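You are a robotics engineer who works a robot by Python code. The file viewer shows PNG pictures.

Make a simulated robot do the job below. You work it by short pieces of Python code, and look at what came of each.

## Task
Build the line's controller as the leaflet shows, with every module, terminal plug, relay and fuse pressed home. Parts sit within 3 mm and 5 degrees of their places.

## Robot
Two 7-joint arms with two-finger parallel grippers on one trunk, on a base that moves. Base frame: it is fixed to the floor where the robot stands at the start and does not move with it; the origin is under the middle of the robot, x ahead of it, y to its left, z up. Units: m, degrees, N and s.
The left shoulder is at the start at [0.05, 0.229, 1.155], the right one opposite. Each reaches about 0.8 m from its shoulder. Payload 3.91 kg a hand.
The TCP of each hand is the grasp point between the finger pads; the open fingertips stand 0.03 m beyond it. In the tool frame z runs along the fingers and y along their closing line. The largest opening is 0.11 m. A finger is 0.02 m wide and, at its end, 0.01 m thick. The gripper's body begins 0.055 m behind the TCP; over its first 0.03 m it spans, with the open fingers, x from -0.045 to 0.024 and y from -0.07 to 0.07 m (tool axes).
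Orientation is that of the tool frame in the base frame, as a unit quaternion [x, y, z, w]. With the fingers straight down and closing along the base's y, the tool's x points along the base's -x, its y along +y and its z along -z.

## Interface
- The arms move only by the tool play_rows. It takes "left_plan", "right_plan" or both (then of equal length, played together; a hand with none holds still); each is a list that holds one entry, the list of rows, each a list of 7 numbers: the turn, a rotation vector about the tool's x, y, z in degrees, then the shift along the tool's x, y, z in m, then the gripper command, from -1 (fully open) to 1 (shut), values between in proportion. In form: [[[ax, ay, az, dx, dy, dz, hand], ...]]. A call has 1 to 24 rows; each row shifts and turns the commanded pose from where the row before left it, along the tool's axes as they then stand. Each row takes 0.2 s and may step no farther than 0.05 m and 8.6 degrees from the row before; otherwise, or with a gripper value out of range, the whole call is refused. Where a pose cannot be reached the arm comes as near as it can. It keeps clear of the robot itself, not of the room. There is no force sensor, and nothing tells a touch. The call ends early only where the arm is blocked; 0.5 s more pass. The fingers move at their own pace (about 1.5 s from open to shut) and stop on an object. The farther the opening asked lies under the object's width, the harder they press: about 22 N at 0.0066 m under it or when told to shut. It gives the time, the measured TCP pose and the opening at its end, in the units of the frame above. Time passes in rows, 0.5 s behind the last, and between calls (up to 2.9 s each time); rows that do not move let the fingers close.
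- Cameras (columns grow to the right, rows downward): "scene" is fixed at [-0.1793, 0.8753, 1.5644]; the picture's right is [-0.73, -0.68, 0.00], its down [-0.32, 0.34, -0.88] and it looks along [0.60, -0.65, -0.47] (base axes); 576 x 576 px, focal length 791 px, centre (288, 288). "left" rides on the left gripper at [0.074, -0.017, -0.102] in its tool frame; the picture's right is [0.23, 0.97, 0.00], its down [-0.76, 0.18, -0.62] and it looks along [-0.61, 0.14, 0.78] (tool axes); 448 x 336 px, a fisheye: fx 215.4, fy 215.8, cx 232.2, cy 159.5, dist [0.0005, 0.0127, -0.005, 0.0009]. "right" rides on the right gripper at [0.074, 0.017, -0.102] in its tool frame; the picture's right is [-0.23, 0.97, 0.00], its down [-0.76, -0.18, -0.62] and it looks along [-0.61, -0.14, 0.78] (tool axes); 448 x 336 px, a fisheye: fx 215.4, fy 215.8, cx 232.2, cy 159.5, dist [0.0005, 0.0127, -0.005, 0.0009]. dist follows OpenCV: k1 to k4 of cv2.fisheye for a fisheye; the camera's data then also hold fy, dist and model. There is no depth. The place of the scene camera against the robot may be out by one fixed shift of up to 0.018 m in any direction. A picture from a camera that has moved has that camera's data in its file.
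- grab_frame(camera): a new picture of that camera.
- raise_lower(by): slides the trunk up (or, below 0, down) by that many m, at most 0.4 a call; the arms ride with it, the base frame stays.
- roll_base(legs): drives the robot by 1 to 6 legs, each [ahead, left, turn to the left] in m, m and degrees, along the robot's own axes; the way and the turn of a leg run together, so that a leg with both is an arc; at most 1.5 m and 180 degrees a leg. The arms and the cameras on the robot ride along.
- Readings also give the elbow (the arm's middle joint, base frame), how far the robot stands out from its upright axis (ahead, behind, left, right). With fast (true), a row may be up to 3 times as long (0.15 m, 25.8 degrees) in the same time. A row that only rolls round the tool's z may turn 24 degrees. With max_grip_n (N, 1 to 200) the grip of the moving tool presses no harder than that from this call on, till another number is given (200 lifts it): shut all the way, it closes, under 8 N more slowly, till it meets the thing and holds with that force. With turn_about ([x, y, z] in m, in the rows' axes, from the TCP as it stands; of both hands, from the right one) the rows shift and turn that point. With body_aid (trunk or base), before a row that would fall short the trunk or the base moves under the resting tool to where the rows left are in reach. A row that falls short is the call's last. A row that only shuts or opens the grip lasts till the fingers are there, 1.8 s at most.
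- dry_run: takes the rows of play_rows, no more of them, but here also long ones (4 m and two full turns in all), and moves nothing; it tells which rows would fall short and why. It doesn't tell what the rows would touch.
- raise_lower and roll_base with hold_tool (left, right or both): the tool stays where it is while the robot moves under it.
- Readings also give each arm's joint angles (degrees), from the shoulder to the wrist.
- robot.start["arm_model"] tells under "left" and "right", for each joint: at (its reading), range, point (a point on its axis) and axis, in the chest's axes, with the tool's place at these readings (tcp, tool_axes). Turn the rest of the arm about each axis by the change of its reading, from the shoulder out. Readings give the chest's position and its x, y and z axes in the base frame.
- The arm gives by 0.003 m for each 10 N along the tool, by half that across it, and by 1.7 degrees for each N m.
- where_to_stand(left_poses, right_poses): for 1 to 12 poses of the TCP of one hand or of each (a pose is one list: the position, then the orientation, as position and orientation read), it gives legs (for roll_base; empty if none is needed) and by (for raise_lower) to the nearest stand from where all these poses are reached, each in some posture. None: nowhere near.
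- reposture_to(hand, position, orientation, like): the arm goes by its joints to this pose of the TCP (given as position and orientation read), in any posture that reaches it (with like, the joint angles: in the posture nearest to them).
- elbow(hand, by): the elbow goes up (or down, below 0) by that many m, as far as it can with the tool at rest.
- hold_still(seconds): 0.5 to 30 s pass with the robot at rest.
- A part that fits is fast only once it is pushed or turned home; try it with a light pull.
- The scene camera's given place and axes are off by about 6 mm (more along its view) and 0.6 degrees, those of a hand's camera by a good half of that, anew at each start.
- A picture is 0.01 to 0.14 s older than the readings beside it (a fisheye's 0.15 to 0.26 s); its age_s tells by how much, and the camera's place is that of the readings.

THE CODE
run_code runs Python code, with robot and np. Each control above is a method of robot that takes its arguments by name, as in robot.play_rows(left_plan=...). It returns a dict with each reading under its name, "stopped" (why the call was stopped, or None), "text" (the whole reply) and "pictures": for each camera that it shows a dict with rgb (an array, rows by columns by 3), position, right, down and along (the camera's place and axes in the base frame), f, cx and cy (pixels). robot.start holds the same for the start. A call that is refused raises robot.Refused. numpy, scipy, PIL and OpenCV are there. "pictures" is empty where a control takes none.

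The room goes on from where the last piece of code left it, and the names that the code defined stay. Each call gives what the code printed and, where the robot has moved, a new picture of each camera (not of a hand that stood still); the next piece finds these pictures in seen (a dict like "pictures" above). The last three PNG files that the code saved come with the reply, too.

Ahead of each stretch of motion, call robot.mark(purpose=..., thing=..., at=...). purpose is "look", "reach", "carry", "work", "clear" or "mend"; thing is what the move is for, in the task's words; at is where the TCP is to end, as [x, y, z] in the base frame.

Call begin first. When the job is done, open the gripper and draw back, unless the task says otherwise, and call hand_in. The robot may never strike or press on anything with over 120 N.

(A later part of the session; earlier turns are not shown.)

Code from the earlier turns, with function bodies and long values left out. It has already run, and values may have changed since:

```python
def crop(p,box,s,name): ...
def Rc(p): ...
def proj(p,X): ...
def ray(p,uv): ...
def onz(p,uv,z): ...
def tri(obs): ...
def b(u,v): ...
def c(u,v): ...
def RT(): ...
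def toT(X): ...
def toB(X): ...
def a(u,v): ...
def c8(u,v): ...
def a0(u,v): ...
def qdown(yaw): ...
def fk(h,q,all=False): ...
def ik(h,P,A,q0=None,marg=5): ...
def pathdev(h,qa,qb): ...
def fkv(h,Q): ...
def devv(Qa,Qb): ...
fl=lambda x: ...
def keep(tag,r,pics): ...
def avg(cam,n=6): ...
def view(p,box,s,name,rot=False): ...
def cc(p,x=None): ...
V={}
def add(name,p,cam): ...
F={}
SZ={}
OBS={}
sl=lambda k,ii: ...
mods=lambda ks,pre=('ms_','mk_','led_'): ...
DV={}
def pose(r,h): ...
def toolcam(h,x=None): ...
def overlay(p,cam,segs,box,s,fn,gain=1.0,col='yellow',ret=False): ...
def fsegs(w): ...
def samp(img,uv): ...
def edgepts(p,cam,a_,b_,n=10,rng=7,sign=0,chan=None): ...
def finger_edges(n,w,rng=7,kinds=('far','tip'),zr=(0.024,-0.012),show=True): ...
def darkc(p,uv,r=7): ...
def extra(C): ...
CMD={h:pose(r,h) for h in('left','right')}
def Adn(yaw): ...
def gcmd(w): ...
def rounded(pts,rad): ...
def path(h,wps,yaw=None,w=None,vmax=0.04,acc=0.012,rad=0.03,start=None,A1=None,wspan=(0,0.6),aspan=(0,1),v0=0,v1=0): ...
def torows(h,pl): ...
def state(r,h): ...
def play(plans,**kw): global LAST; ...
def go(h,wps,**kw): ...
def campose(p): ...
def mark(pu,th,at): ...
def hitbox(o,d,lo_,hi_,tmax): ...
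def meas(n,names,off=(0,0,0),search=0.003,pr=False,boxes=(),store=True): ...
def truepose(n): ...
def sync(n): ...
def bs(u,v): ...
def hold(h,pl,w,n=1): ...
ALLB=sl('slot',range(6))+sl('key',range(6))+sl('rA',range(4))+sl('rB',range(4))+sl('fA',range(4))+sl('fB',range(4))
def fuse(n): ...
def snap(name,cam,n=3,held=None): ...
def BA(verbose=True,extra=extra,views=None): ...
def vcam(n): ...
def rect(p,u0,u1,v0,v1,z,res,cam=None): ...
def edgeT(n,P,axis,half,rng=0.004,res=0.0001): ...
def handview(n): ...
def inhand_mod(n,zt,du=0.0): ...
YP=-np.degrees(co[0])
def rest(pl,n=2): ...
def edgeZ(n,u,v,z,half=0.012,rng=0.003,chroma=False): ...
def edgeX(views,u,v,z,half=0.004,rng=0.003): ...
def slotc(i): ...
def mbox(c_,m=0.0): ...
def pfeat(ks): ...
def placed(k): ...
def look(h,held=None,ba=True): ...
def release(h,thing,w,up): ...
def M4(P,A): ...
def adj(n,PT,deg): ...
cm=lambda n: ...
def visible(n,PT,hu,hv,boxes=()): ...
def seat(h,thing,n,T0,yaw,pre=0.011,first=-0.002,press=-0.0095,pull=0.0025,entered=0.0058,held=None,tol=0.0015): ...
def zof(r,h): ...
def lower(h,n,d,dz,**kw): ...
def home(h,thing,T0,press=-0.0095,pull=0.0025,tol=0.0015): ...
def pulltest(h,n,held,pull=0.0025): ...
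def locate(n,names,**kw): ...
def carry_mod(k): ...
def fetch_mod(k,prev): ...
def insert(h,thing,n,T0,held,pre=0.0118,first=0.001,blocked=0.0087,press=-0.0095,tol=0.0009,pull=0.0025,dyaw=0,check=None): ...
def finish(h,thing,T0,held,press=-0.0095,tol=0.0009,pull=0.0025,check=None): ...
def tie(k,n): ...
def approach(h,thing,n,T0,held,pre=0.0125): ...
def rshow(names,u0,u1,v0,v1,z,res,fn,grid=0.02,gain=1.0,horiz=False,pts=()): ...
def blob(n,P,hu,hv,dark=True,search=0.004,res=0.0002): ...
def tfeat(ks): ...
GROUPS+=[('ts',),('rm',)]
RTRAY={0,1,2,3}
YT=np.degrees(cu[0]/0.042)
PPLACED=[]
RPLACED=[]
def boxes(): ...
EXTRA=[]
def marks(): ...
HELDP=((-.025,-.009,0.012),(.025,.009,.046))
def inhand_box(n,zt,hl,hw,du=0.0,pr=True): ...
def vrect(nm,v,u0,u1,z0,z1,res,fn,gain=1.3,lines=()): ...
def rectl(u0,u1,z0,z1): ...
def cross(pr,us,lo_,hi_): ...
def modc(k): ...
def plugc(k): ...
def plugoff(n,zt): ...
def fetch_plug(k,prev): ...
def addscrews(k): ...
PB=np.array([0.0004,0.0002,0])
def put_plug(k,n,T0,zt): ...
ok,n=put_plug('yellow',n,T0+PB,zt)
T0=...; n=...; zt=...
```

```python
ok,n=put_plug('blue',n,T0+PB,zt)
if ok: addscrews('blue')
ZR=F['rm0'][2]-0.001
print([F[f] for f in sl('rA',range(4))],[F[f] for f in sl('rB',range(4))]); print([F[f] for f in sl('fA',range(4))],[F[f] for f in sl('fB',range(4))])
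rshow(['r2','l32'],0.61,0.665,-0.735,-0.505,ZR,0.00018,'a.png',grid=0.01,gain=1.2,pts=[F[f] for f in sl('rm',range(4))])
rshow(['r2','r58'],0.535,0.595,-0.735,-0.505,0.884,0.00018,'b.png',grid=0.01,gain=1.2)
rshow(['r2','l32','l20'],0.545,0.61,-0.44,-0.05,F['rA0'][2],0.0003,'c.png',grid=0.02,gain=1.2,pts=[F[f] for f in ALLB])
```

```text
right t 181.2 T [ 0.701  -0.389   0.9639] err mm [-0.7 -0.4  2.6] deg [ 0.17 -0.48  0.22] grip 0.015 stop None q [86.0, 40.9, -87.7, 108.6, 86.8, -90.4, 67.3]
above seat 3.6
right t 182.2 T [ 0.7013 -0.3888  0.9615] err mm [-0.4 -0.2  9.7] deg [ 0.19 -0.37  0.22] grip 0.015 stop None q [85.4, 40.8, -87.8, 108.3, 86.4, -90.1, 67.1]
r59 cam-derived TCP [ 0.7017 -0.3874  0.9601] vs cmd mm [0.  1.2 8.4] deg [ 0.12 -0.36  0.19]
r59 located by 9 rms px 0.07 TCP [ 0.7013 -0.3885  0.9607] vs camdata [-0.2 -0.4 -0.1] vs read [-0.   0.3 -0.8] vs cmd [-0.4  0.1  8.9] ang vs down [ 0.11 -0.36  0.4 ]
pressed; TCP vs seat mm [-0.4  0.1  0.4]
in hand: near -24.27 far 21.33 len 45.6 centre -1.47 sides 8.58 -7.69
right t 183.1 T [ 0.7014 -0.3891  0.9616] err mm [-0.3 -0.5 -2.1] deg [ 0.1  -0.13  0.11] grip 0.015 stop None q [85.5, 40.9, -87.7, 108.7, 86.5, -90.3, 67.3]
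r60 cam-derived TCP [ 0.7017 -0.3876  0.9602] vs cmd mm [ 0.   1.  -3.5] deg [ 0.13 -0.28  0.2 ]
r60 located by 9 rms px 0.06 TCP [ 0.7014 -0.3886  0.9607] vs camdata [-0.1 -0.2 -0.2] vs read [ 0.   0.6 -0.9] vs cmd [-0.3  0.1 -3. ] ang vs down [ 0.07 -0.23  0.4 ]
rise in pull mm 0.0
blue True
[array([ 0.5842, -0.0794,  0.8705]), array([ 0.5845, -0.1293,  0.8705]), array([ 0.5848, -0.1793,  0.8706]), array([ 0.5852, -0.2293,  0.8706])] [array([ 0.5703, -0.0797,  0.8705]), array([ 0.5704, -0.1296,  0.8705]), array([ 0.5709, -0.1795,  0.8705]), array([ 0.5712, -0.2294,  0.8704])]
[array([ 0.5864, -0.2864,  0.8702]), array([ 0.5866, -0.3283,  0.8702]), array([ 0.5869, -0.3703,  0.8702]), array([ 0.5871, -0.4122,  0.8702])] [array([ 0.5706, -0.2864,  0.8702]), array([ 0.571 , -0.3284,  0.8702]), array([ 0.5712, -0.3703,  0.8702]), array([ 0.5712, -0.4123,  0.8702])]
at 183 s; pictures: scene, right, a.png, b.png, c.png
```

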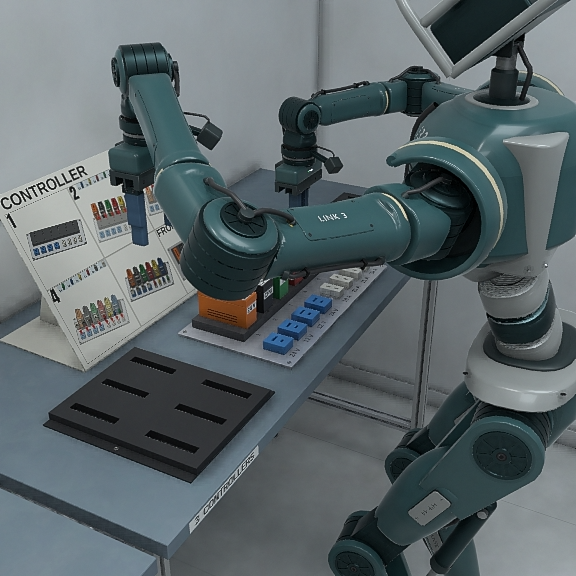

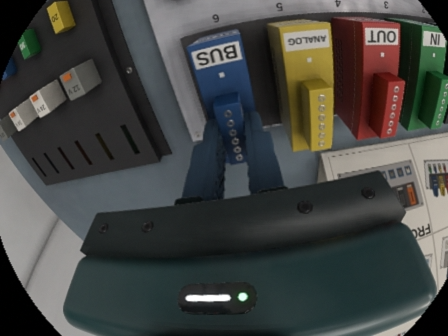

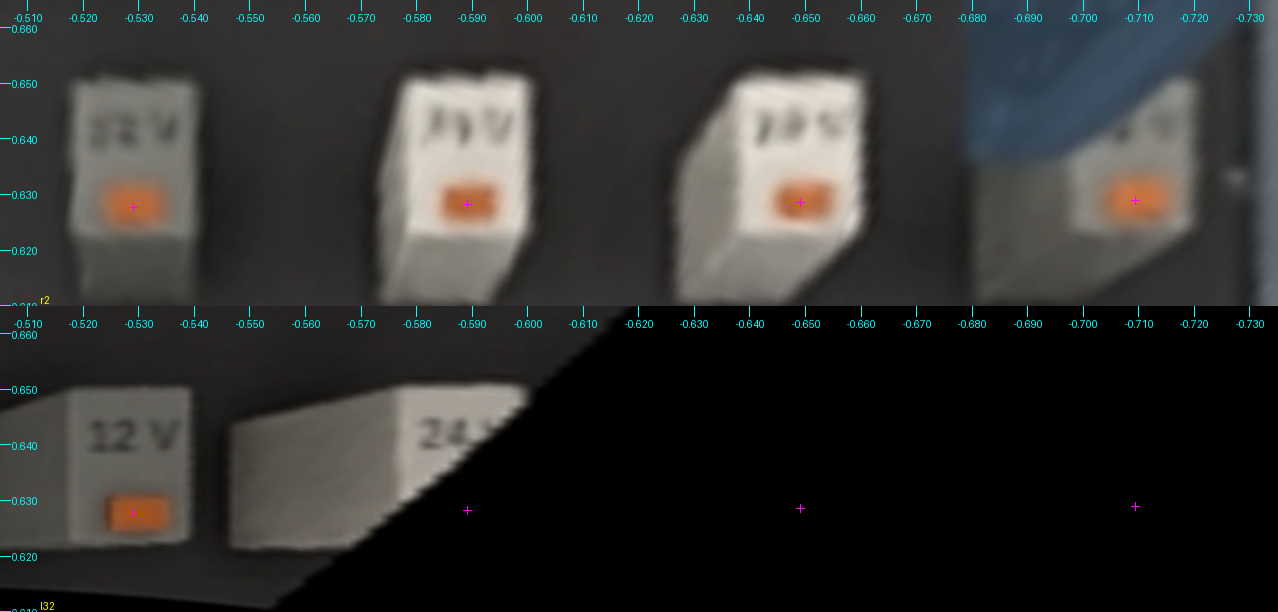

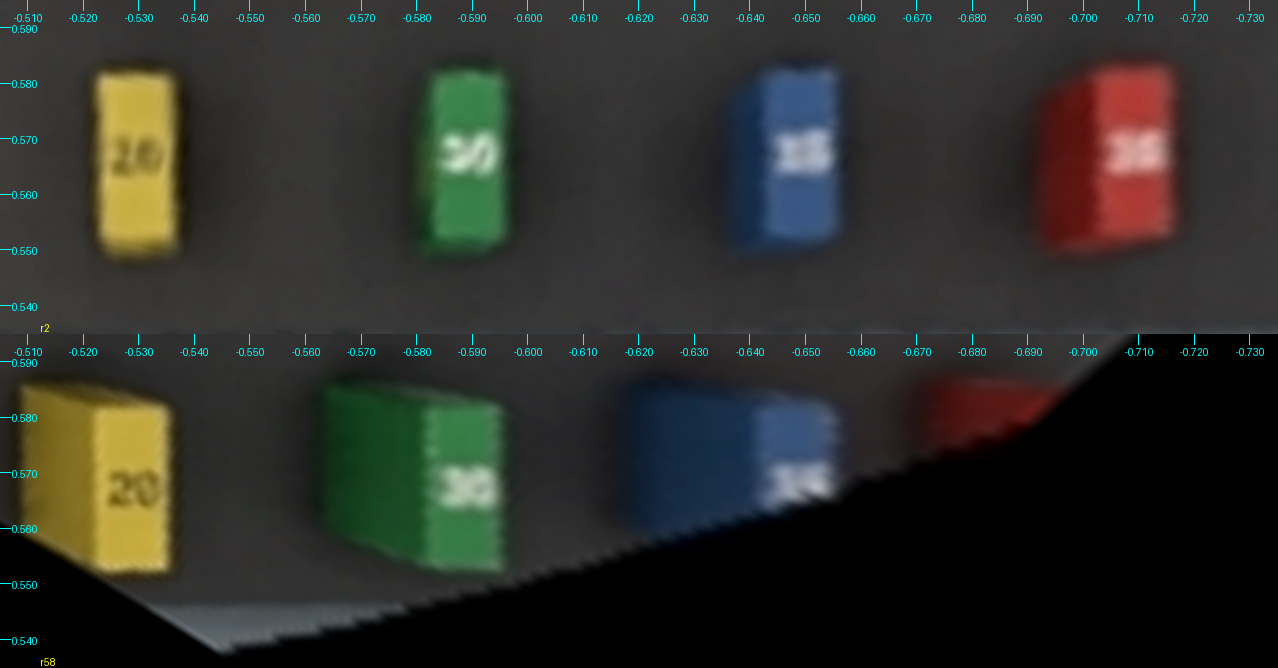

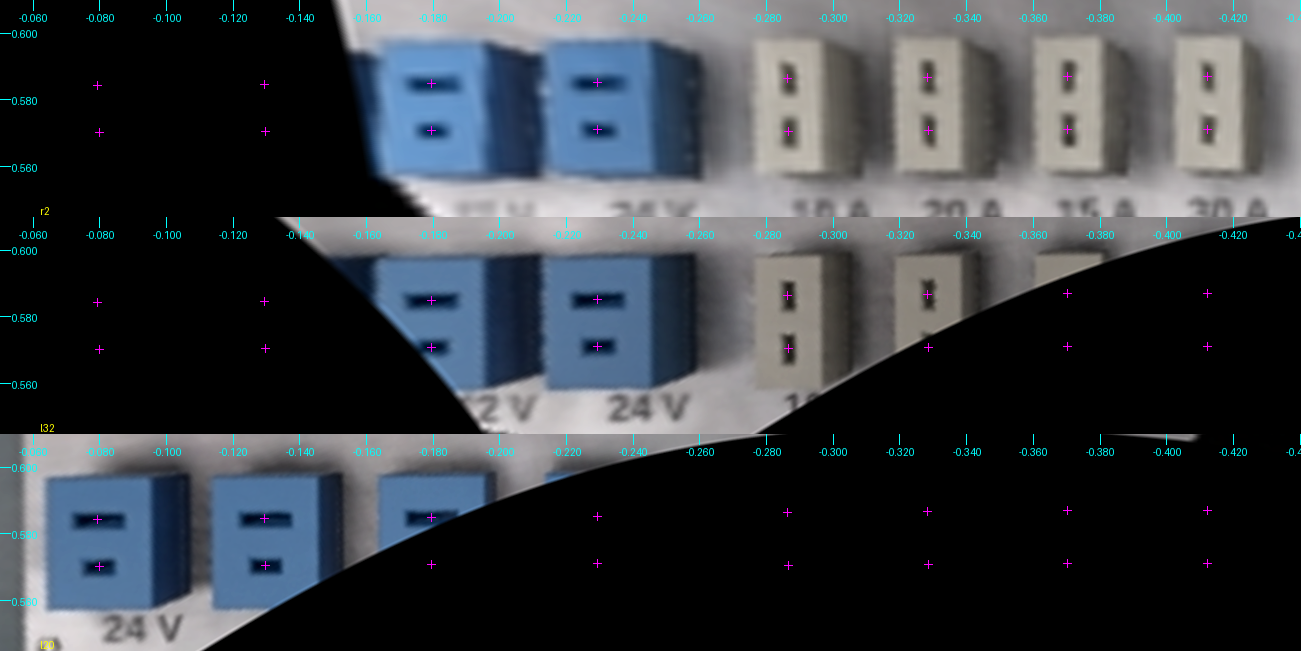

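```python
ZR=0.898; HR=0.034
def sock(kind,i): 
    X=np.array([(F[kind+'A%d'%j]+F[kind+'B%d'%j])/2 for j in range(4)]); return np.array([np.polyval(np.polyfit(range(4),X[:,c_],1),i) for c_ in(0,1)]+[X[:,2].mean()])
RC={i:np.array([F['rm%d'%i][0]+0.009,F['rm%d'%i][1]+0.0002,ZR]) for i in range(4)}
HELDR=((-.015,-.012,0.003),(.015,.012,.05))
def relayoff(n,zt):
    en,ef=inhand_box(n,zt,.014,.011); m=blob('H',(-0.009,0,-zt+.0012),.0028,.005,'o',.003)[1]; print('  mark',np.round(m*1000,2))
    return np.array([((en+ef)/2+m[0]+0.009)/2,0,-zt])
def to_tray(g,w,th,via=True,zc=0.955):
    P=toT(CMD['right'][0]); mark('reach',th,g)
    wps=[(P[0],P[1],zc)]+([(0.583,-0.45,zc)] if via else [])+[(g[0],g[1],zc if via else 0.975),g]
    pl=path('right',wps,yaw=YT,w=w,wspan=(.15,.5),rad=[0.02]+[0.05]*via+[0.035],vmax=0.048,acc=0.0075)
    t=robot.dry_run(right_plan=[torows('right',pl[:24])])['text']; assert 'every row' in t,t
    r=play({'right':pl}); e=toT(pose(r,'right')[0])-g
    assert np.abs(e).max()<0.0045,e
    return play({'right':hold('right',[],0.0)})
def carry_to(g,T0,th,hover=0.0135,zc=0.968):
    mark('carry',th,T0)
    pl=path('right',[g+[0,0,0.014]],vmax=0.01,acc=0.006,v1=0.01)
    wps=[(g[0],g[1],zc)]+([(0.584,-0.45,zc)] if g[0]>0.6 else [])+[(T0[0],T0[1],zc),T0+[0,0,hover]]
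    pl+=path('right',wps,start=pl[-1],v0=0.01,yaw=YP,vmax=0.048,acc=0.007,rad=[0.025]+[0.05]*(g[0]>0.6)+[0.022])
    pl=rest(pl); t=robot.dry_run(right_plan=[torows('right',pl[:24])])['text']; assert 'every row' in t,t
    play({'right':pl})
RN={0:'12 V relay',1:'24 V relay',2:'24 V relay',3:'12 V relay'}
def fetch_relay(j,i,prev,wrel,first=False):
    th=RN[j]; release('right',prev,wrel,0.995 if first else 0.955)
    g=RC[j]+[0,0,0.007]; r=to_tray(g,0.038,th,via=not first,zc=0.995 if first else 0.955); assert abs(r['right_grip_width']-0.0215)<0.002
    n=look('right',None,ba=False); RTRAY.discard(j)
    for key in [x for x in OBS if x[0]==n]: OBS.pop(key)
    P=truepose(n)[0]; zt=toT(P)[2]-ZR; print('zt',zt); off=relayoff(n,zt); T0=sock('r',i)+[0,0,HR]-off
    rshow(['H'],-0.035,0.035,-0.035,0.035,-zt,0.0001,'b.png',grid=0.005,gain=1.1)
    CMD['right']=((P+CMD['right'][0])/2,CMD['right'][1]); carry_to(toT(CMD['right'][0]),T0,th)
    n=look('right',HELDR); off=relayoff(n,zt); T0=sock('r',i)+[0,0,HR]-off; print('to go mm',np.round((T0-toT(truepose(n)[0]))*1000,1))
    c_=sock('r',i); rshow([n],0.54,0.62,c_[1]-.07,c_[1]+.07,c_[2],0.00013,'a.png',grid=0.01,gain=1.1,pts=[F[f] for f in ALLB])
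    return n,T0,zt
n,T0,zt=fetch_relay(1,0,'blue terminal plug',0.030,first=True)
```

```text
right t 183.8 T [ 0.7005 -0.3905  0.9634] err mm [-1.2 -1.8 -0.3] deg [ 0.21 -0.14  0.11] grip 0.0301 stop None q [85.7, 41.1, -87.5, 108.9, 86.8, -90.6, 67.3]
right t 186.7 T [ 0.6379 -0.5883  0.9047] err mm [ 0.7  0.7 -0.3] deg [ 0.03  0.23 -0.05] grip 0.0378 stop None q [75.8, 77.8, -89.0, 118.7, 81.2, -80.3, 41.2]
right t 187.5 T [ 0.6379 -0.5902  0.9058] err mm [ 0.8 -1.2  0.8] deg [ 0.03  0.23 -0.05] grip 0.0208 stop None q [75.8, 77.8, -88.9, 118.7, 81.3, -80.4, 41.2]
r61 cam-derived TCP [ 0.6367 -0.5881  0.9048] vs cmd mm [-0.5  0.9 -0.2] deg [-0.04  0.05 -0.13]
r61 located by 4 rms px 0.23 TCP [ 0.6377 -0.5889  0.9047] vs camdata [ 0.5  0.3 -0.6] vs read [-0.2  1.4 -1.1] vs cmd [ 0.6  0.1 -0.3] ang vs down [-0.02  0.11  0.43]
zt 0.006706958606996105
in hand: near -12.65 far 13.03 len 25.68 centre 0.19 sides 10.64 -10.57
  mark [-9.9  -0.04 -5.51]
Traceback (most recent call last):
  File "code67", line 37, in <module>
    n,T0,zt=fetch_relay(1,0,'blue terminal plug',0.030,first=True)
            ~~~~~~~~~~~^^^^^^^^^^^^^^^^^^^^^^^^^^^^^^^^^^^^^^^^^^^
  File "code67", line 33, in fetch_relay
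    CMD['right']=((P+CMD['right'][0])/2,CMD['right'][1]); carry_to(toT(CMD['right'][0]),T0,th)
                                                          ~~~~~~~~^^^^^^^^^^^^^^^^^^^^^^^^^^^^
  File "code67", line 22, in carry_to
    pl+=path('right',wps,start=pl[-1],v0=0.01,yaw=YP,vmax=0.048,acc=0.007,rad=[0.025]+[0.05]*(g[0]>0.6)+[0.022])
                                                                                      ~~~~~~^^~~~~~~~~~
TypeError: can't multiply sequence by non-int of type 'numpy.bool'
at 188 s; pictures: scene, right, b.png
```

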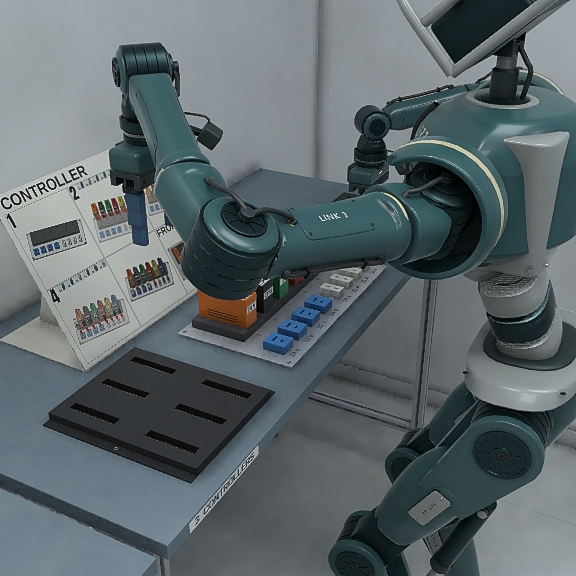

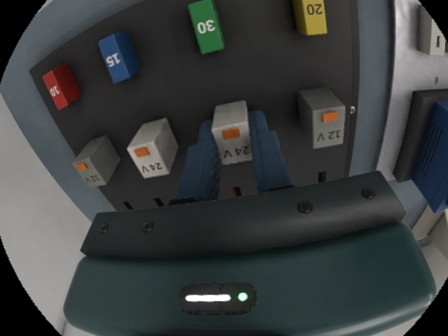

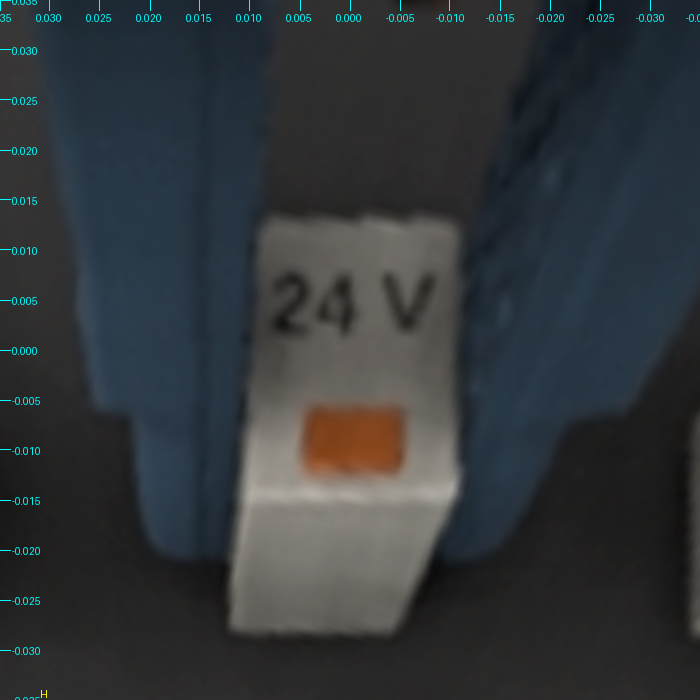

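```python
def relayoff(n,zt):
    handview(n); m=blob('H',(-0.009,0,-zt+.0012),.0028,.005,'o',.004)[1]; ef=edgeT('H',(m[0]+.0229,-0.002,-zt),0,.004,.0015)
    print('in hand: mark',np.round(m*1000,2),'centre by mark/far edge',round((m[0]+.009)*1000,2),round((ef-.0139)*1000,2))
    c_=m[0]+0.009
    if abs(ef-.0139-c_)<0.0007: c_=(c_+ef-.0139)/2
    return np.array([c_,0,-zt])
def carry_to(g,T0,th,hover=0.0135,zc=0.968):
    mark('carry',th,T0); far=int(g[0]>0.6)
    pl=path('right',[g+[0,0,0.014]],vmax=0.01,acc=0.006,v1=0.01)
    wps=[(g[0],g[1],zc)]+[(0.584,-0.45,zc)]*far+[(T0[0],T0[1],zc),T0+[0,0,hover]]
    pl+=path('right',wps,start=pl[-1],v0=0.01,yaw=YP,vmax=0.048,acc=0.007,rad=[0.025]+[0.05]*far+[0.022])
    pl=rest(pl); t=robot.dry_run(right_plan=[torows('right',pl[:24])])['text']; assert 'every row' in t,t
    play({'right':pl})
n='r61'; zt=toT(truepose(n)[0])[2]-ZR; off=relayoff(n,zt); T0=sock('r',0)+[0,0,HR]-off
carry_to(toT(CMD['right'][0]),T0,RN[1])
n=look('right',HELDR); off=relayoff(n,zt); T0=sock('r',0)+[0,0,HR]-off; print('to go mm',np.round((T0-toT(truepose(n)[0]))*1000,1))
c_=sock('r',0); rshow([n],0.54,0.62,c_[1]-.12,c_[1]+.04,c_[2],0.00013,'a.png',grid=0.01,gain=1.1,pts=[F[f] for f in ALLB])
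snap('sc12','scene',6); TP=toT(truepose(n)[0])
vrect('sc12',TP[1],TP[0]-.04,TP[0]+.04,0.85,0.925,0.0001,'b.png',lines=[((F['rA0'][0],c_[2]),(F['rA0'][0],c_[2]+.004)),((F['rB0'][0],c_[2]),(F['rB0'][0],c_[2]+.004))]);
```

```text
in hand: mark [-9.9  -0.04 -5.51] centre by mark/far edge -0.9 -0.87
right t 192.2 T [ 0.5768 -0.0809  0.9242] err mm [-1.3 -1.3 -0.5] deg [0.03 0.23 0.22] grip 0.0208 stop None q [81.4, -13.7, -93.0, 86.9, 81.9, -88.6, 100.5]
r62 cam-derived TCP [ 0.5768 -0.0805  0.9246] vs cmd mm [-1.3 -1.  -0.1] deg [-0.01  0.09  0.18]
r62 located by 6 rms px 0.21 TCP [ 0.5774 -0.0803  0.924 ] vs camdata [ 0.6  0.4 -0.4] vs read [ 0.6  0.6 -0.2] vs cmd [-0.7 -0.8 -0.7] ang vs down [-0.03  0.15  0.45]
in hand: mark [-9.78 -0.28 -5.51] centre by mark/far edge -0.78 -0.86
to go mm [  0.8   0.7 -13. ]
at 192 s; pictures: scene, right, a.png, b.png
```

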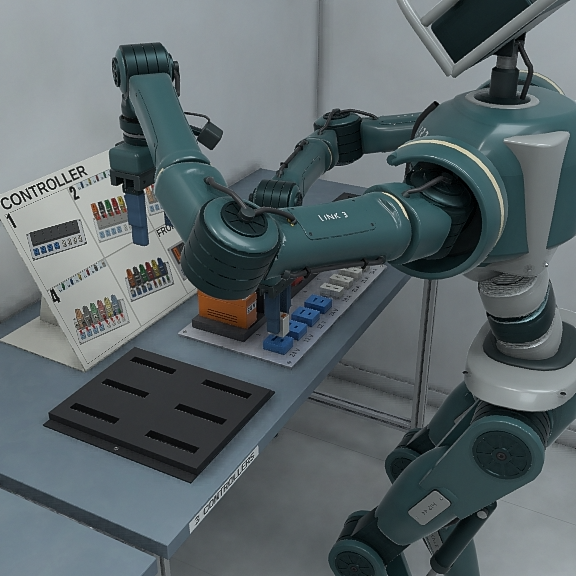

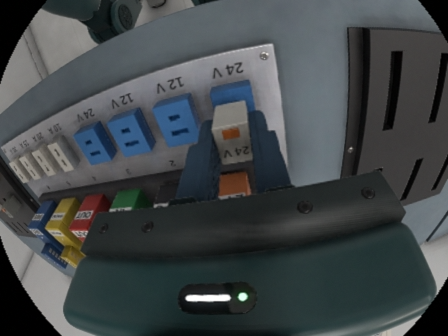

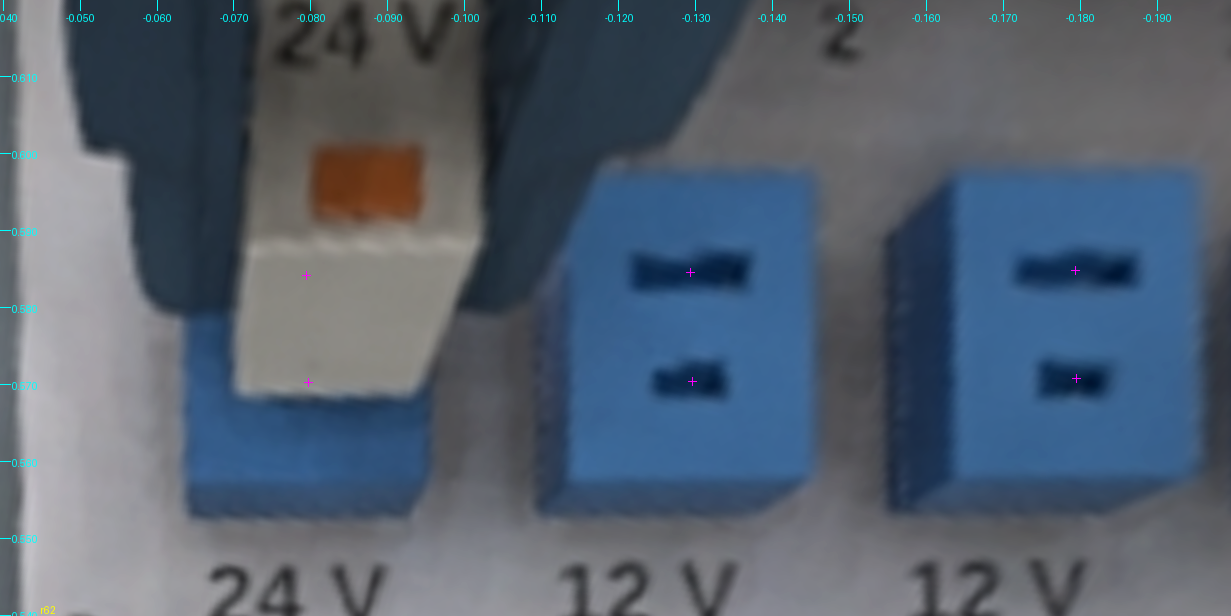

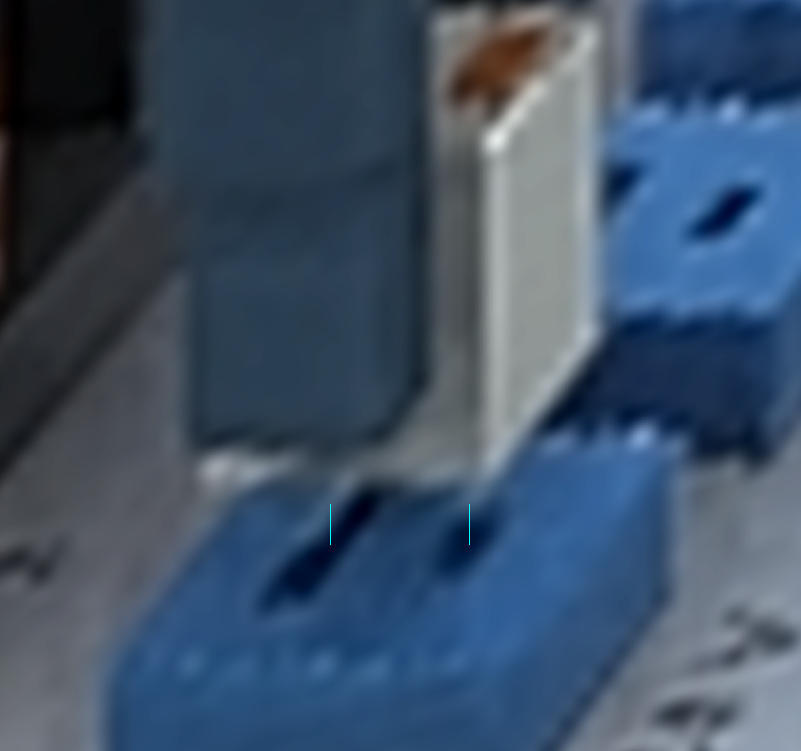

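```python
def put(th,n,T0,held,check,press=-0.0085):
    if np.abs((T0-toT(truepose(n)[0]))[:2]).max()>0.0018: n=approach('right',th,n,T0,held,pre=0.0115)
    pre=min(0.0108,toT(truepose(n)[0])[2]-T0[2]-0.0008)
    ok,n=insert('right',th,n,T0,held,pre=pre,first=0.001,blocked=0.0072,press=press,pull=0.003,check=check)
    print(th,ok); return ok,n
ok,n=put(RN[1],n,T0+[0.0002,0.0001,0],HELDR,lambda n:relayoff(n,zt))
```

```text
right t 193.5 T [ 0.5785 -0.0788  0.9174] err mm [0.3 0.7 5.1] deg [0.14 0.21 0.22] grip 0.0208 stop None q [80.6, -13.9, -93.6, 86.0, 81.2, -88.0, 100.0]
above seat 6.1
right t 194.6 T [ 0.5768 -0.0791  0.9107] err mm [-1.4  0.4  7.9] deg [ 0.09 -0.24  0.22] grip 0.0208 stop None q [80.1, -14.1, -94.2, 85.8, 80.4, -87.6, 100.0]
r63 cam-derived TCP [ 0.5765 -0.0794  0.9127] vs cmd mm [-1.7  0.1  9.9] deg [ 0.04 -0.3   0.17]
r63 located by 5 rms px 0.21 TCP [ 0.5788 -0.0797  0.9108] vs camdata [ 2.1 -0.4 -0.9] vs read [ 2.  -0.6  0.1] vs cmd [ 0.6 -0.2  8. ] ang vs down [ 0.06 -0.29  0.44]
pressed; TCP vs seat mm [ 0.6 -0.2 -0.5]
in hand: mark [-9.28 -0.36 -5.51] centre by mark/far edge -0.28 -0.83
right t 195.5 T [ 0.577  -0.0791  0.9108] err mm [-1.2  0.4 -3. ] deg [0.14 0.21 0.22] grip 0.0208 stop None q [80.9, -14.0, -94.6, 86.0, 81.4, -87.0, 100.2]
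r64 cam-derived TCP [ 0.5771 -0.0794  0.9121] vs cmd mm [-1.1  0.  -1.7] deg [-0.06  0.02  0.25]
r64 located by 5 rms px 0.13 TCP [ 0.5788 -0.0794  0.9112] vs camdata [ 1.8 -0.2 -0.2] vs read [ 1.8 -0.4  0.4] vs cmd [ 0.6  0.  -2.6] ang vs down [0.   0.07 0.48]
rise in pull mm 0.4
24 V relay True
at 196 s; pictures: scene, right
```

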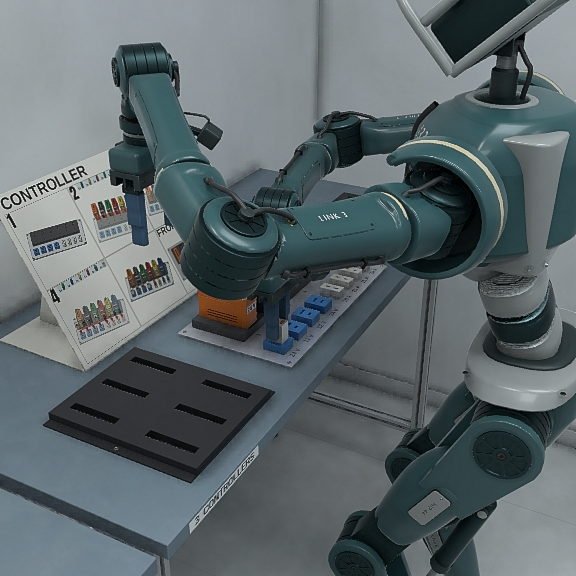

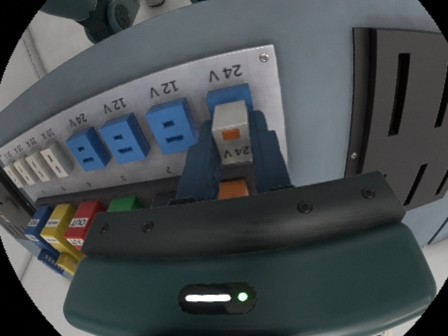

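```python
GROUPS.append(('prm',))
def placed_relay(i,n):
    RPLACED.append(i); f='prm%d'%i; F[f]=sock('r',i)+[-0.009,0,HR+0.001]; SZ[f]=(0.0028,0.005,'o'); EXTRA.append(f)
    hd=V[n]['held']; V[n]['held']=None; V[n]['w']+=0.012; meas(n,[f],pr=True); V[n]['held']=hd; V[n]['w']-=0.012
placed_relay(0,n)
def fetch_relay(j,i,prev,wrel):
    th=RN[j]; release('right',prev,wrel,0.955)
    g=RC[j]+[0,0,0.007]; r=to_tray(g,0.038,th); assert abs(r['right_grip_width']-0.0215)<0.002
    n=look('right',None,ba=False); RTRAY.discard(j)
    for key in [x for x in OBS if x[0]==n]: OBS.pop(key)
    P=truepose(n)[0]; zt=toT(P)[2]-ZR; print('zt',zt); off=relayoff(n,zt); T0=sock('r',i)+[0,0,HR]-off
    CMD['right']=((P+CMD['right'][0])/2,CMD['right'][1]); carry_to(toT(CMD['right'][0]),T0,th)
    n=look('right',HELDR); off=relayoff(n,zt); T0=sock('r',i)+[0,0,HR]-off; print('to go mm',np.round((T0-toT(truepose(n)[0]))*1000,1))
    c_=sock('r',i); rshow([n],0.53,0.62,c_[1]-.08,c_[1]+.08,c_[2],0.00016,'a.png',grid=0.01,gain=1.1,pts=[F[f] for f in ALLB])
    return n,T0,zt
n,T0,zt=fetch_relay(0,1,RN[1],0.033)
```

```text
r63 prm0 [ 0.5677 -0.0797  0.9056] [-0.5 -0.2] 78
right t 196.1 T [ 0.579  -0.0788  0.9162] err mm [0.7 0.7 2.4] deg [0.14 0.21 0.22] grip 0.0327 stop None q [81.0, -14.0, -94.4, 86.0, 81.5, -87.2, 100.1]
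right t 200.4 T [ 0.6371 -0.5297  0.9051] err mm [ 0.4 -0.8  0.1] deg [-0.01 -0.11 -0.17] grip 0.0379 stop None q [77.0, 69.7, -90.4, 122.2, 79.3, -81.6, 52.9]
right t 201.2 T [ 0.6382 -0.5294  0.9063] err mm [ 1.5 -0.5  1.3] deg [ 0.09 -0.24 -0.17] grip 0.0212 stop None q [77.1, 69.7, -90.3, 122.2, 79.4, -81.7, 52.9]
r65 cam-derived TCP [ 0.6382 -0.5284  0.9081] vs cmd mm [1.5 0.5 3.1] deg [ 0.01 -0.23 -0.01]
r65 located by 4 rms px 0.08 TCP [ 0.6385 -0.5288  0.9063] vs camdata [ 0.2  0.1 -0.9] vs read [ 0.2  0.7 -0. ] vs cmd [1.8 0.1 1.3] ang vs down [ 0.1  -0.22  0.48]
zt 0.00825695946829652
in hand: mark [-10.87  -0.17  -7.06] centre by mark/far edge -1.87 -1.85
right t 205.5 T [ 0.5799 -0.13    0.9266] err mm [ 0.5 -0.5  0.3] deg [ 0.09 -0.24  0.11] grip 0.0212 stop None q [83.8, -4.7, -94.1, 97.9, 83.2, -87.2, 102.6]
r66 cam-derived TCP [ 0.579  -0.129   0.9261] vs cmd mm [-0.4  0.5 -0.3] deg [ 0.1  -0.32  0.26]
r66 located by 9 rms px 0.47 TCP [ 0.5793 -0.1291  0.926 ] vs camdata [-0.2  0.4 -0.4] vs read [-0.6  0.9 -0.6] vs cmd [-0.1  0.4 -0.4] ang vs down [-0.02 -0.36  0.53]
in hand: mark [-10.87  -0.44  -7.06] centre by mark/far edge -1.87 -1.75
to go mm [ -0.2  -0.1 -13.3]
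at 206 s; pictures: scene, right, a.png
```

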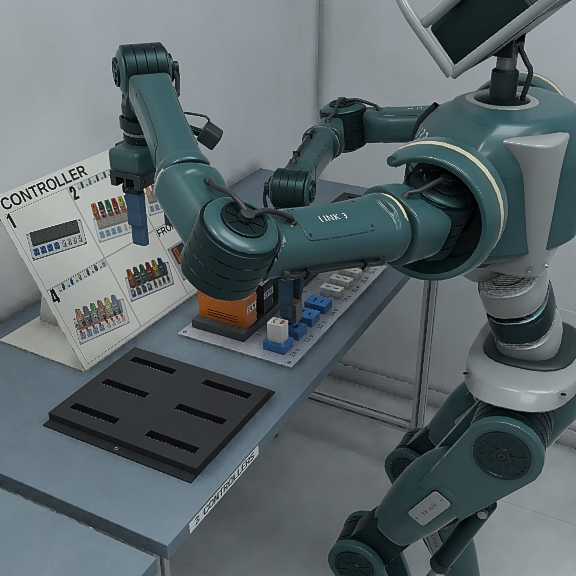

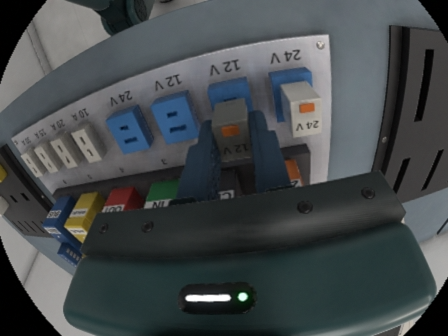

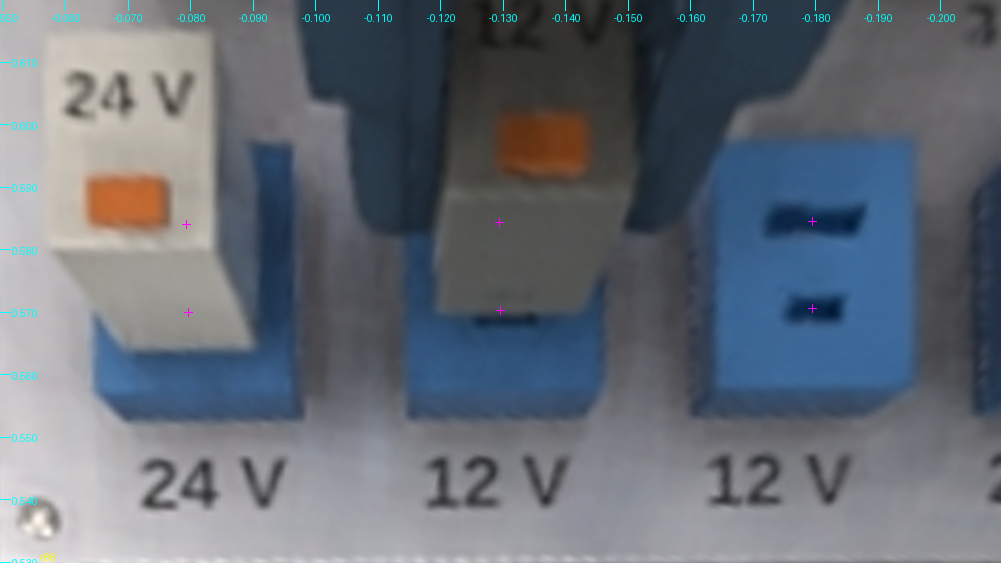

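```python
def sockloc(n,kind,i,pr=True):
    c_=sock(kind,i); hw=0.016 if kind=='r' else 0.010
    vl=edgeT(n,c_+[-.0165,hw,0],1,.002,.002); vr=edgeT(n,c_+[-.0165,-hw,0],1,.002,.002); un=edgeT(n,c_+[-.020,0,0],0,hw*.6,.002)
    if pr: print(n,kind,i,'near',round((un-c_[0])*1000,2),'mid',round(((vl+vr)/2-c_[1])*1000,2),'width',round((vl-vr)*1000,2))
    return np.array([un+0.020-c_[0],(vl+vr)/2-c_[1],0])
for i in range(3): sockloc('r62','r',i)
for i in range(4): sockloc(n,'r',i)
print([(f,np.round(proj(vcam(n),toB(F[f]))[0]-OBS[(m,f)],2)) for (m,f) in OBS if m==n],F['prm0'],DV[n])
```

```text
r62 r 0 near -19.94 mid 0.25 width 31.92
r62 r 1 near -19.79 mid 0.06 width 31.85
r62 r 2 near -19.72 mid -0.19 width 32.36
r66 r 0 near -20.13 mid -0.65 width 31.67
r66 r 1 near -20.26 mid -0.69 width 32.1
r66 r 2 near -19.67 mid -0.33 width 31.53
r66 r 3 near -19.6 mid -0.16 width 31.71
[('rA2', array([-0.18, -0.07])), ('rA3', array([0.09, 0.13])), ('rB2', array([ 0.63, -0.07])), ('rB3', array([-0.04,  0.03])), ('fA0', array([0.01, 0.07])), ('fA1', array([-0.52, -1.04])), ('fB0', array([ 0.01, -0.08])), ('fB1', array([0.04, 0.21])), ('prm0', array([-0.03, -0.1 ]))] [ 0.5695 -0.0796  0.9052] [-0.0001  0.0004 -0.0013  0.0001 -0.0002  0.0001]
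at 206 s; pictures: none, as the robot has not moved
```

```python
d=sockloc(n,'r',1)
ok,n=put(RN[0],n,T0+d+[0.0003,0.0,0],HELDR,lambda n:(relayoff(n,zt),sockloc(n,'r',2)))
if ok:
    placed_relay(1,n); n,T0,zt=fetch_relay(3,2,RN[0],0.033); d=sockloc(n,'r',2); sockloc(n,'r',3)
```

```text
r66 r 1 near -20.26 mid -0.69 width 32.1
right t 206.9 T [ 0.5788 -0.1294  0.918 ] err mm [-0.4  0.7  4.1] deg [ 0.09 -0.24  0.11] grip 0.0212 stop None q [82.9, -4.8, -95.0, 97.6, 82.2, -86.5, 102.5]
above seat 5.1
right t 208.0 T [ 0.5789 -0.1291  0.9131] err mm [-0.3  1.1  8.7] deg [ 0.09 -0.24  0.11] grip 0.0212 stop None q [82.3, -4.9, -95.4, 97.2, 81.7, -86.2, 102.4]
r67 cam-derived TCP [ 0.5792 -0.1289  0.9135] vs cmd mm [0.  1.3 9.1] deg [ 0.16 -0.27  0.21]
r67 located by 7 rms px 0.19 TCP [ 0.5794 -0.1295  0.912 ] vs camdata [ 0.3 -0.5 -1.3] vs read [ 0.5 -0.4 -1.1] vs cmd [0.2 0.7 7.6] ang vs down [ 0.03 -0.29  0.34]
pressed; TCP vs seat mm [ 0.2  0.7 -0.9]
in hand: mark [-10.9   -0.35  -7.06] centre by mark/far edge -1.9 -1.64
r67 r 2 near -19.77 mid -0.18 width 31.79
right t 208.9 T [ 0.579  -0.1291  0.9131] err mm [-0.2  1.1 -1.9] deg [-0.01 -0.11  0.11] grip 0.0212 stop None q [82.4, -4.8, -95.3, 97.5, 81.7, -86.3, 102.5]
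r68 cam-derived TCP [ 0.5793 -0.1289  0.9135] vs cmd mm [ 0.1  1.2 -1.5] deg [ 0.16 -0.23  0.21]
r68 located by 7 rms px 0.25 TCP [ 0.5795 -0.1295  0.9118] vs camdata [ 0.4 -0.5 -1.5] vs read [ 0.5 -0.4 -1.3] vs cmd [ 0.3  0.7 -3.2] ang vs down [ 0.01 -0.23  0.33]
rise in pull mm -0.2
12 V relay True
r67 prm1 [ 0.5685 -0.1295  0.9056] [0.2 0. ] 71
right t 209.5 T [ 0.579  -0.1295  0.916 ] err mm [-0.2  0.7  1. ] deg [ 0.09 -0.24  0.11] grip 0.0329 stop None q [82.5, -4.7, -95.1, 97.8, 81.8, -86.5, 102.7]
right t 213.8 T [ 0.6389 -0.7099  0.9046] err mm [ 1.  -0.7 -0.4] deg [-0.01 -0.11 -0.17] grip 0.0381 stop None q [76.1, 87.5, -89.5, 104.8, 85.9, -77.2, 17.3]
right t 214.6 T [ 0.6389 -0.7099  0.9047] err mm [ 1.  -0.7 -0.3] deg [-0.01 -0.11 -0.17] grip 0.0211 stop None q [76.1, 87.5, -89.5, 104.8, 85.9, -77.1, 17.4]
r69 cam-derived TCP [ 0.6385 -0.7094  0.9049] vs cmd mm [ 0.7 -0.2 -0.1] deg [ 0.01 -0.23  0.01]
r69 located by 2 rms px 0.07 TCP [ 0.6402 -0.7094  0.9038] vs camdata [ 1.5  0.2 -1. ] vs read [ 1.4  0.5 -0.9] vs cmd [ 2.4 -0.3 -1.2] ang vs down [-0.01 -0.19  0.42]
zt 0.0057765933167813754
in hand: mark [-11.33   0.03  -4.58] centre by mark/far edge -2.33 -2.69
right t 219.5 T [ 0.5799 -0.1782  0.9241] err mm [-0.3  1.3  0.2] deg [-0.01 -0.11  0.22] grip 0.0211 stop None q [79.5, 4.4, -91.4, 107.2, 79.2, -90.9, 102.4]
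r70 cam-derived TCP [ 0.5789 -0.1775  0.9247] vs cmd mm [-1.2  2.   0.9] deg [ 0.05 -0.2   0.34]
r70 located by 10 rms px 0.18 TCP [ 0.5801 -0.1786  0.9238] vs camdata [ 0.6 -0.7 -0.6] vs read [ 0.1 -0.4 -0.3] vs cmd [-0.1  0.9 -0.1] ang vs down [-0.08 -0.2   0.39]
in hand: mark [-11.3   -0.09  -4.58] centre by mark/far edge -2.3 -2.52
to go mm [  0.3  -1.2 -14.2]
r70 r 2 near -19.93 mid -0.05 width 31.76
r70 r 3 near -19.82 mid -0.29 width 31.79
at 220 s; pictures: scene, right, a.png
```

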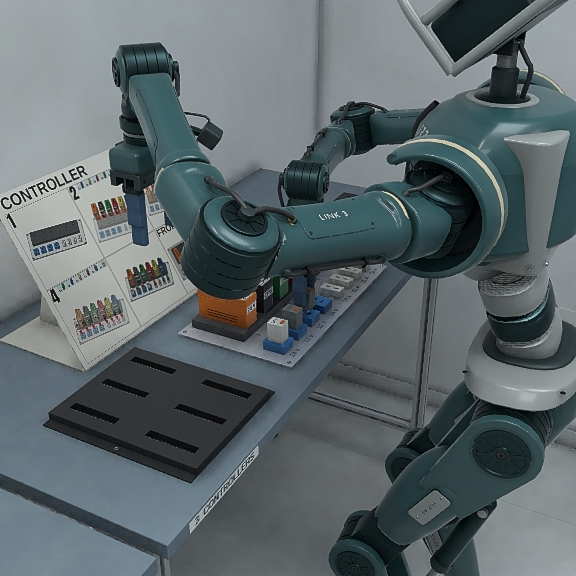

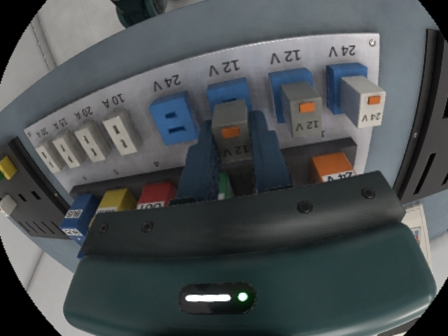

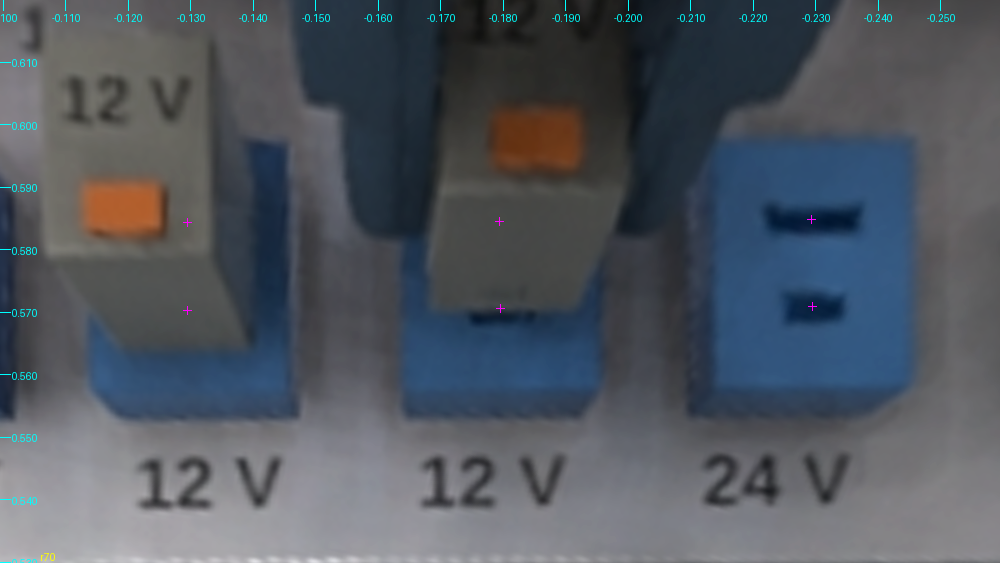

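```python
zt=0.0062; T0=sock('r',2)+[0,0,HR]-relayoff(n,zt)
ok,n=put(RN[3],n,T0+d+[0.0002,0.0,0],HELDR,lambda n:(relayoff(n,zt),sockloc(n,'r',3)))
if ok:
    placed_relay(2,n); n,T0,zt=fetch_relay(2,3,RN[3],0.033); d=sockloc(n,'r',3); sockloc(n,'f',0)
```

```text
in hand: mark [-11.06  -0.15  -5.  ] centre by mark/far edge -2.06 -2.18
right t 220.8 T [ 0.5788 -0.1797  0.9172] err mm [-1.2 -0.2  5.4] deg [ 0.21 -0.14  0.22] grip 0.0211 stop None q [78.6, 4.9, -92.2, 107.4, 78.0, -90.1, 102.3]
above seat 6.4
r71 cam-derived TCP [ 0.5781 -0.1792  0.9177] vs cmd mm [-1.9  0.3  5.9] deg [ 0.34 -0.33  0.32]
r71 located by 9 rms px 0.31 TCP [ 0.5792 -0.1797  0.9173] vs camdata [ 0.8 -0.2 -0.1] vs read [0.4 0.  0.1] vs cmd [-0.8 -0.1  5.5] ang vs down [ 0.19 -0.26  0.58]
error mm [-0.8 -0.1  6.5]
right t 221.9 T [ 0.5792 -0.1801  0.9126] err mm [-0.8 -0.6 10.3] deg [ 0.29 -0.5   0.33] grip 0.0211 stop None q [78.1, 4.7, -92.7, 107.0, 77.3, -89.9, 102.2]
r72 cam-derived TCP [ 0.5776 -0.1799  0.912 ] vs cmd mm [-2.4 -0.4  9.7] deg [ 0.19 -0.44  0.32]
r72 located by 8 rms px 0.21 TCP [ 0.579  -0.1796  0.9118] vs camdata [ 0.6  0.4 -0.5] vs read [-0.2  0.5 -0.8] vs cmd [-1.  -0.   9.5] ang vs down [ 0.16 -0.46  0.5 ]
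pressed; TCP vs seat mm [-1. -0.  1.]
in hand: mark [-10.91  -0.13  -5.  ] centre by mark/far edge -1.91 -2.15
r72 r 3 near -19.75 mid -0.16 width 31.97
NOT HOME
12 V relay False
at 222 s; pictures: scene, right
```

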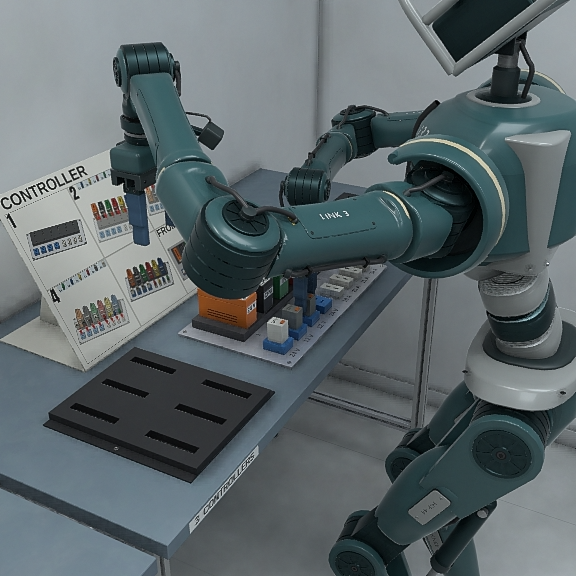

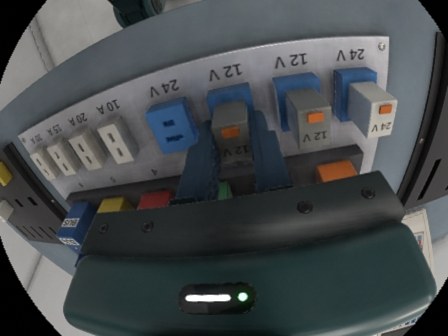

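```python
def boxpose(n,zt,hl,H,du=0.0,hw=0.004):
    """u and grip depth of a held box from its far top edge and near bottom edge"""
    handview(n); o=toT(vcam('H')['position'])
    ef=edgeT('H',(du+hl,-0.002,-zt),0,hw,.0018); eb=edgeT('H',(du-hl,0,-zt-H),0,hw*1.3,.002)
    k1=(ef-o[0])/(o[2]+zt); k2=(eb-o[0])/(o[2]+zt+H)
    u,z=np.linalg.solve([[1,-k1],[1,-k2]],[o[0]-hl+k1*o[2],o[0]+hl+k2*(o[2]+H)]); return np.array([u,z])
for m,z_,du,i in(('r61',.0067,-.001,None),('r62',.0067,-.001,0),('r63',.0067,-.001,0),('r65',.0083,-.002,None),('r66',.0083,-.002,1),('r67',.0083,-.002,1),('r69',.007,-.002,None),('r70',.007,-.002,2),('r72',.007,-.002,2)):
    u,z=boxpose(m,z_,.0139,HR,du); P=toT(truepose(m)[0]); print(m,np.round([u*1000,z*1000],2),'top z',round(P[2]-z,4), '' if i is None else np.round((P+[u,0,-z-HR]-sock('r',i))*1000,1))
for i in(0,1,2):
    c_=sock('r',i); hd=V[n]['held']; print(i,'mark',np.round((blob(n,c_+[-.009,0,HR+.0012],.0028,.005,'o',.003)[1]-c_)*1000,2),'bottom edge to socket edge',round((edgeT(n,c_+[-.014,0,0],0,.005,.002)-edgeT(n,c_+[-.020,0,0],0,.005,.002))*1000,2))
```

```text
r61 [0.69 8.6 ] top z 0.8961 
r62 [0.77 8.68] top z 0.9157 [ 0.8 -0.7 11.1]
r63 [0.1 7.9] top z 0.9041 [ 1.1  0.7 -0.5]
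r65 [-0.76  9.59] top z 0.8967 
r66 [-0.85  9.4 ] top z 0.9173 [ 1.   0.6 12.7]
r67 [-0.91  9.15] top z 0.9037 [ 0.9  0.4 -0.9]
r69 [-0.39  8.66] top z 0.8951 
r70 [-0.42  8.43] top z 0.9162 [ 1.7  1.2 11.5]
r72 [-0.92  7.78] top z 0.904 [ 0.5 -0.1 -0.6]
0 mark [-7.8   1.14 35.2 ] bottom edge to socket edge 7.82
1 mark [-9.16  0.13 35.2 ] bottom edge to socket edge 7.3
2 mark [-9.21 -0.95 35.2 ] bottom edge to socket edge 6.43
at 222 s; pictures: none, as the robot has not moved
```

```python
ok=pulltest('right',n,HELDR,0.003); print(ok)
if ok:
    placed_relay(2,n); n,T0,zt=fetch_relay(2,3,RN[3],0.033); d=sockloc(n,'r',3); sockloc(n,'f',0); print(boxpose(n,zt,.0139,HR,relayoff(n,zt)[0])*1000)
```

```text
right t 222.8 T [ 0.5794 -0.1801  0.9127] err mm [-0.6 -0.6 -2.1] deg [ 0.1  -0.13  0.33] grip 0.0211 stop None q [78.2, 4.8, -92.5, 107.3, 77.6, -90.0, 102.2]
r73 cam-derived TCP [ 0.5795 -0.1793  0.9121] vs cmd mm [-0.5  0.2 -2.7] deg [ 0.13 -0.09  0.3 ]
r73 located by 8 rms px 0.16 TCP [ 0.5792 -0.1794  0.9118] vs camdata [-0.2  0.3 -0.6] vs read [-0.2  0.7 -0.9] vs cmd [-0.8  0.1 -3. ] ang vs down [ 0.05 -0.11  0.5 ]
rise in pull mm 0.0
True
r72 prm2 [ 0.5685 -0.1804  0.9056] [-0.1 -1. ] 69
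right t 223.6 T [ 0.5798 -0.1807  0.9143] err mm [-0.2 -1.2 -0.5] deg [ 0.11 -0.01  0.33] grip 0.0331 stop None q [78.3, 4.9, -92.3, 107.3, 77.8, -90.2, 102.1]
right t 227.5 T [ 0.6372 -0.6502  0.9041] err mm [-0.4 -1.3 -0.9] deg [-0.01 -0.11  0.06] grip 0.038 stop None q [72.2, 83.9, -85.7, 112.7, 83.0, -78.3, 28.9]
right t 228.3 T [ 0.6373 -0.6502  0.9041] err mm [-0.3 -1.3 -0.9] deg [-0.01 -0.11  0.17] grip 0.0211 stop None q [72.2, 83.9, -85.7, 112.7, 83.0, -78.3, 28.9]
r74 cam-derived TCP [ 0.6375 -0.6503  0.9051] vs cmd mm [-0.1 -1.4  0.1] deg [ 0.01 -0.27  0.19]
r74 no landmarks
zt 0.006618997471005028
in hand: mark [-10.4   -0.02  -5.42] centre by mark/far edge -1.4 -1.66
right t 232.8 T [ 0.5775 -0.2282  0.9253] err mm [-2.   1.2  0.6] deg [-0.01 -0.11  0.45] grip 0.0211 stop None q [80.6, 13.7, -92.1, 116.0, 79.8, -90.1, 101.9]
r75 cam-derived TCP [ 0.5782 -0.2285  0.926 ] vs cmd mm [-1.3  1.   1.3] deg [ 0.03 -0.18  0.3 ]
r75 located by 11 rms px 0.3 TCP [ 0.579  -0.2279  0.9252] vs camdata [ 1.1  0.4 -0.4] vs read [ 1.5  0.3 -0.1] vs cmd [-0.5  1.5  0.5] ang vs down [-0.02 -0.17  0.59]
in hand: mark [-10.33  -0.11  -5.42] centre by mark/far edge -1.33 -1.49
to go mm [  0.5  -1.5 -14.2]
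r75 r 3 near -19.89 mid -0.13 width 32.15
r75 f 0 near -19.98 mid -0.07 width 20.15
in hand: mark [-10.33  -0.11  -5.42] centre by mark/far edge -1.33 -1.49
[0.1896 8.7353]
at 233 s; pictures: scene, right, a.png
```

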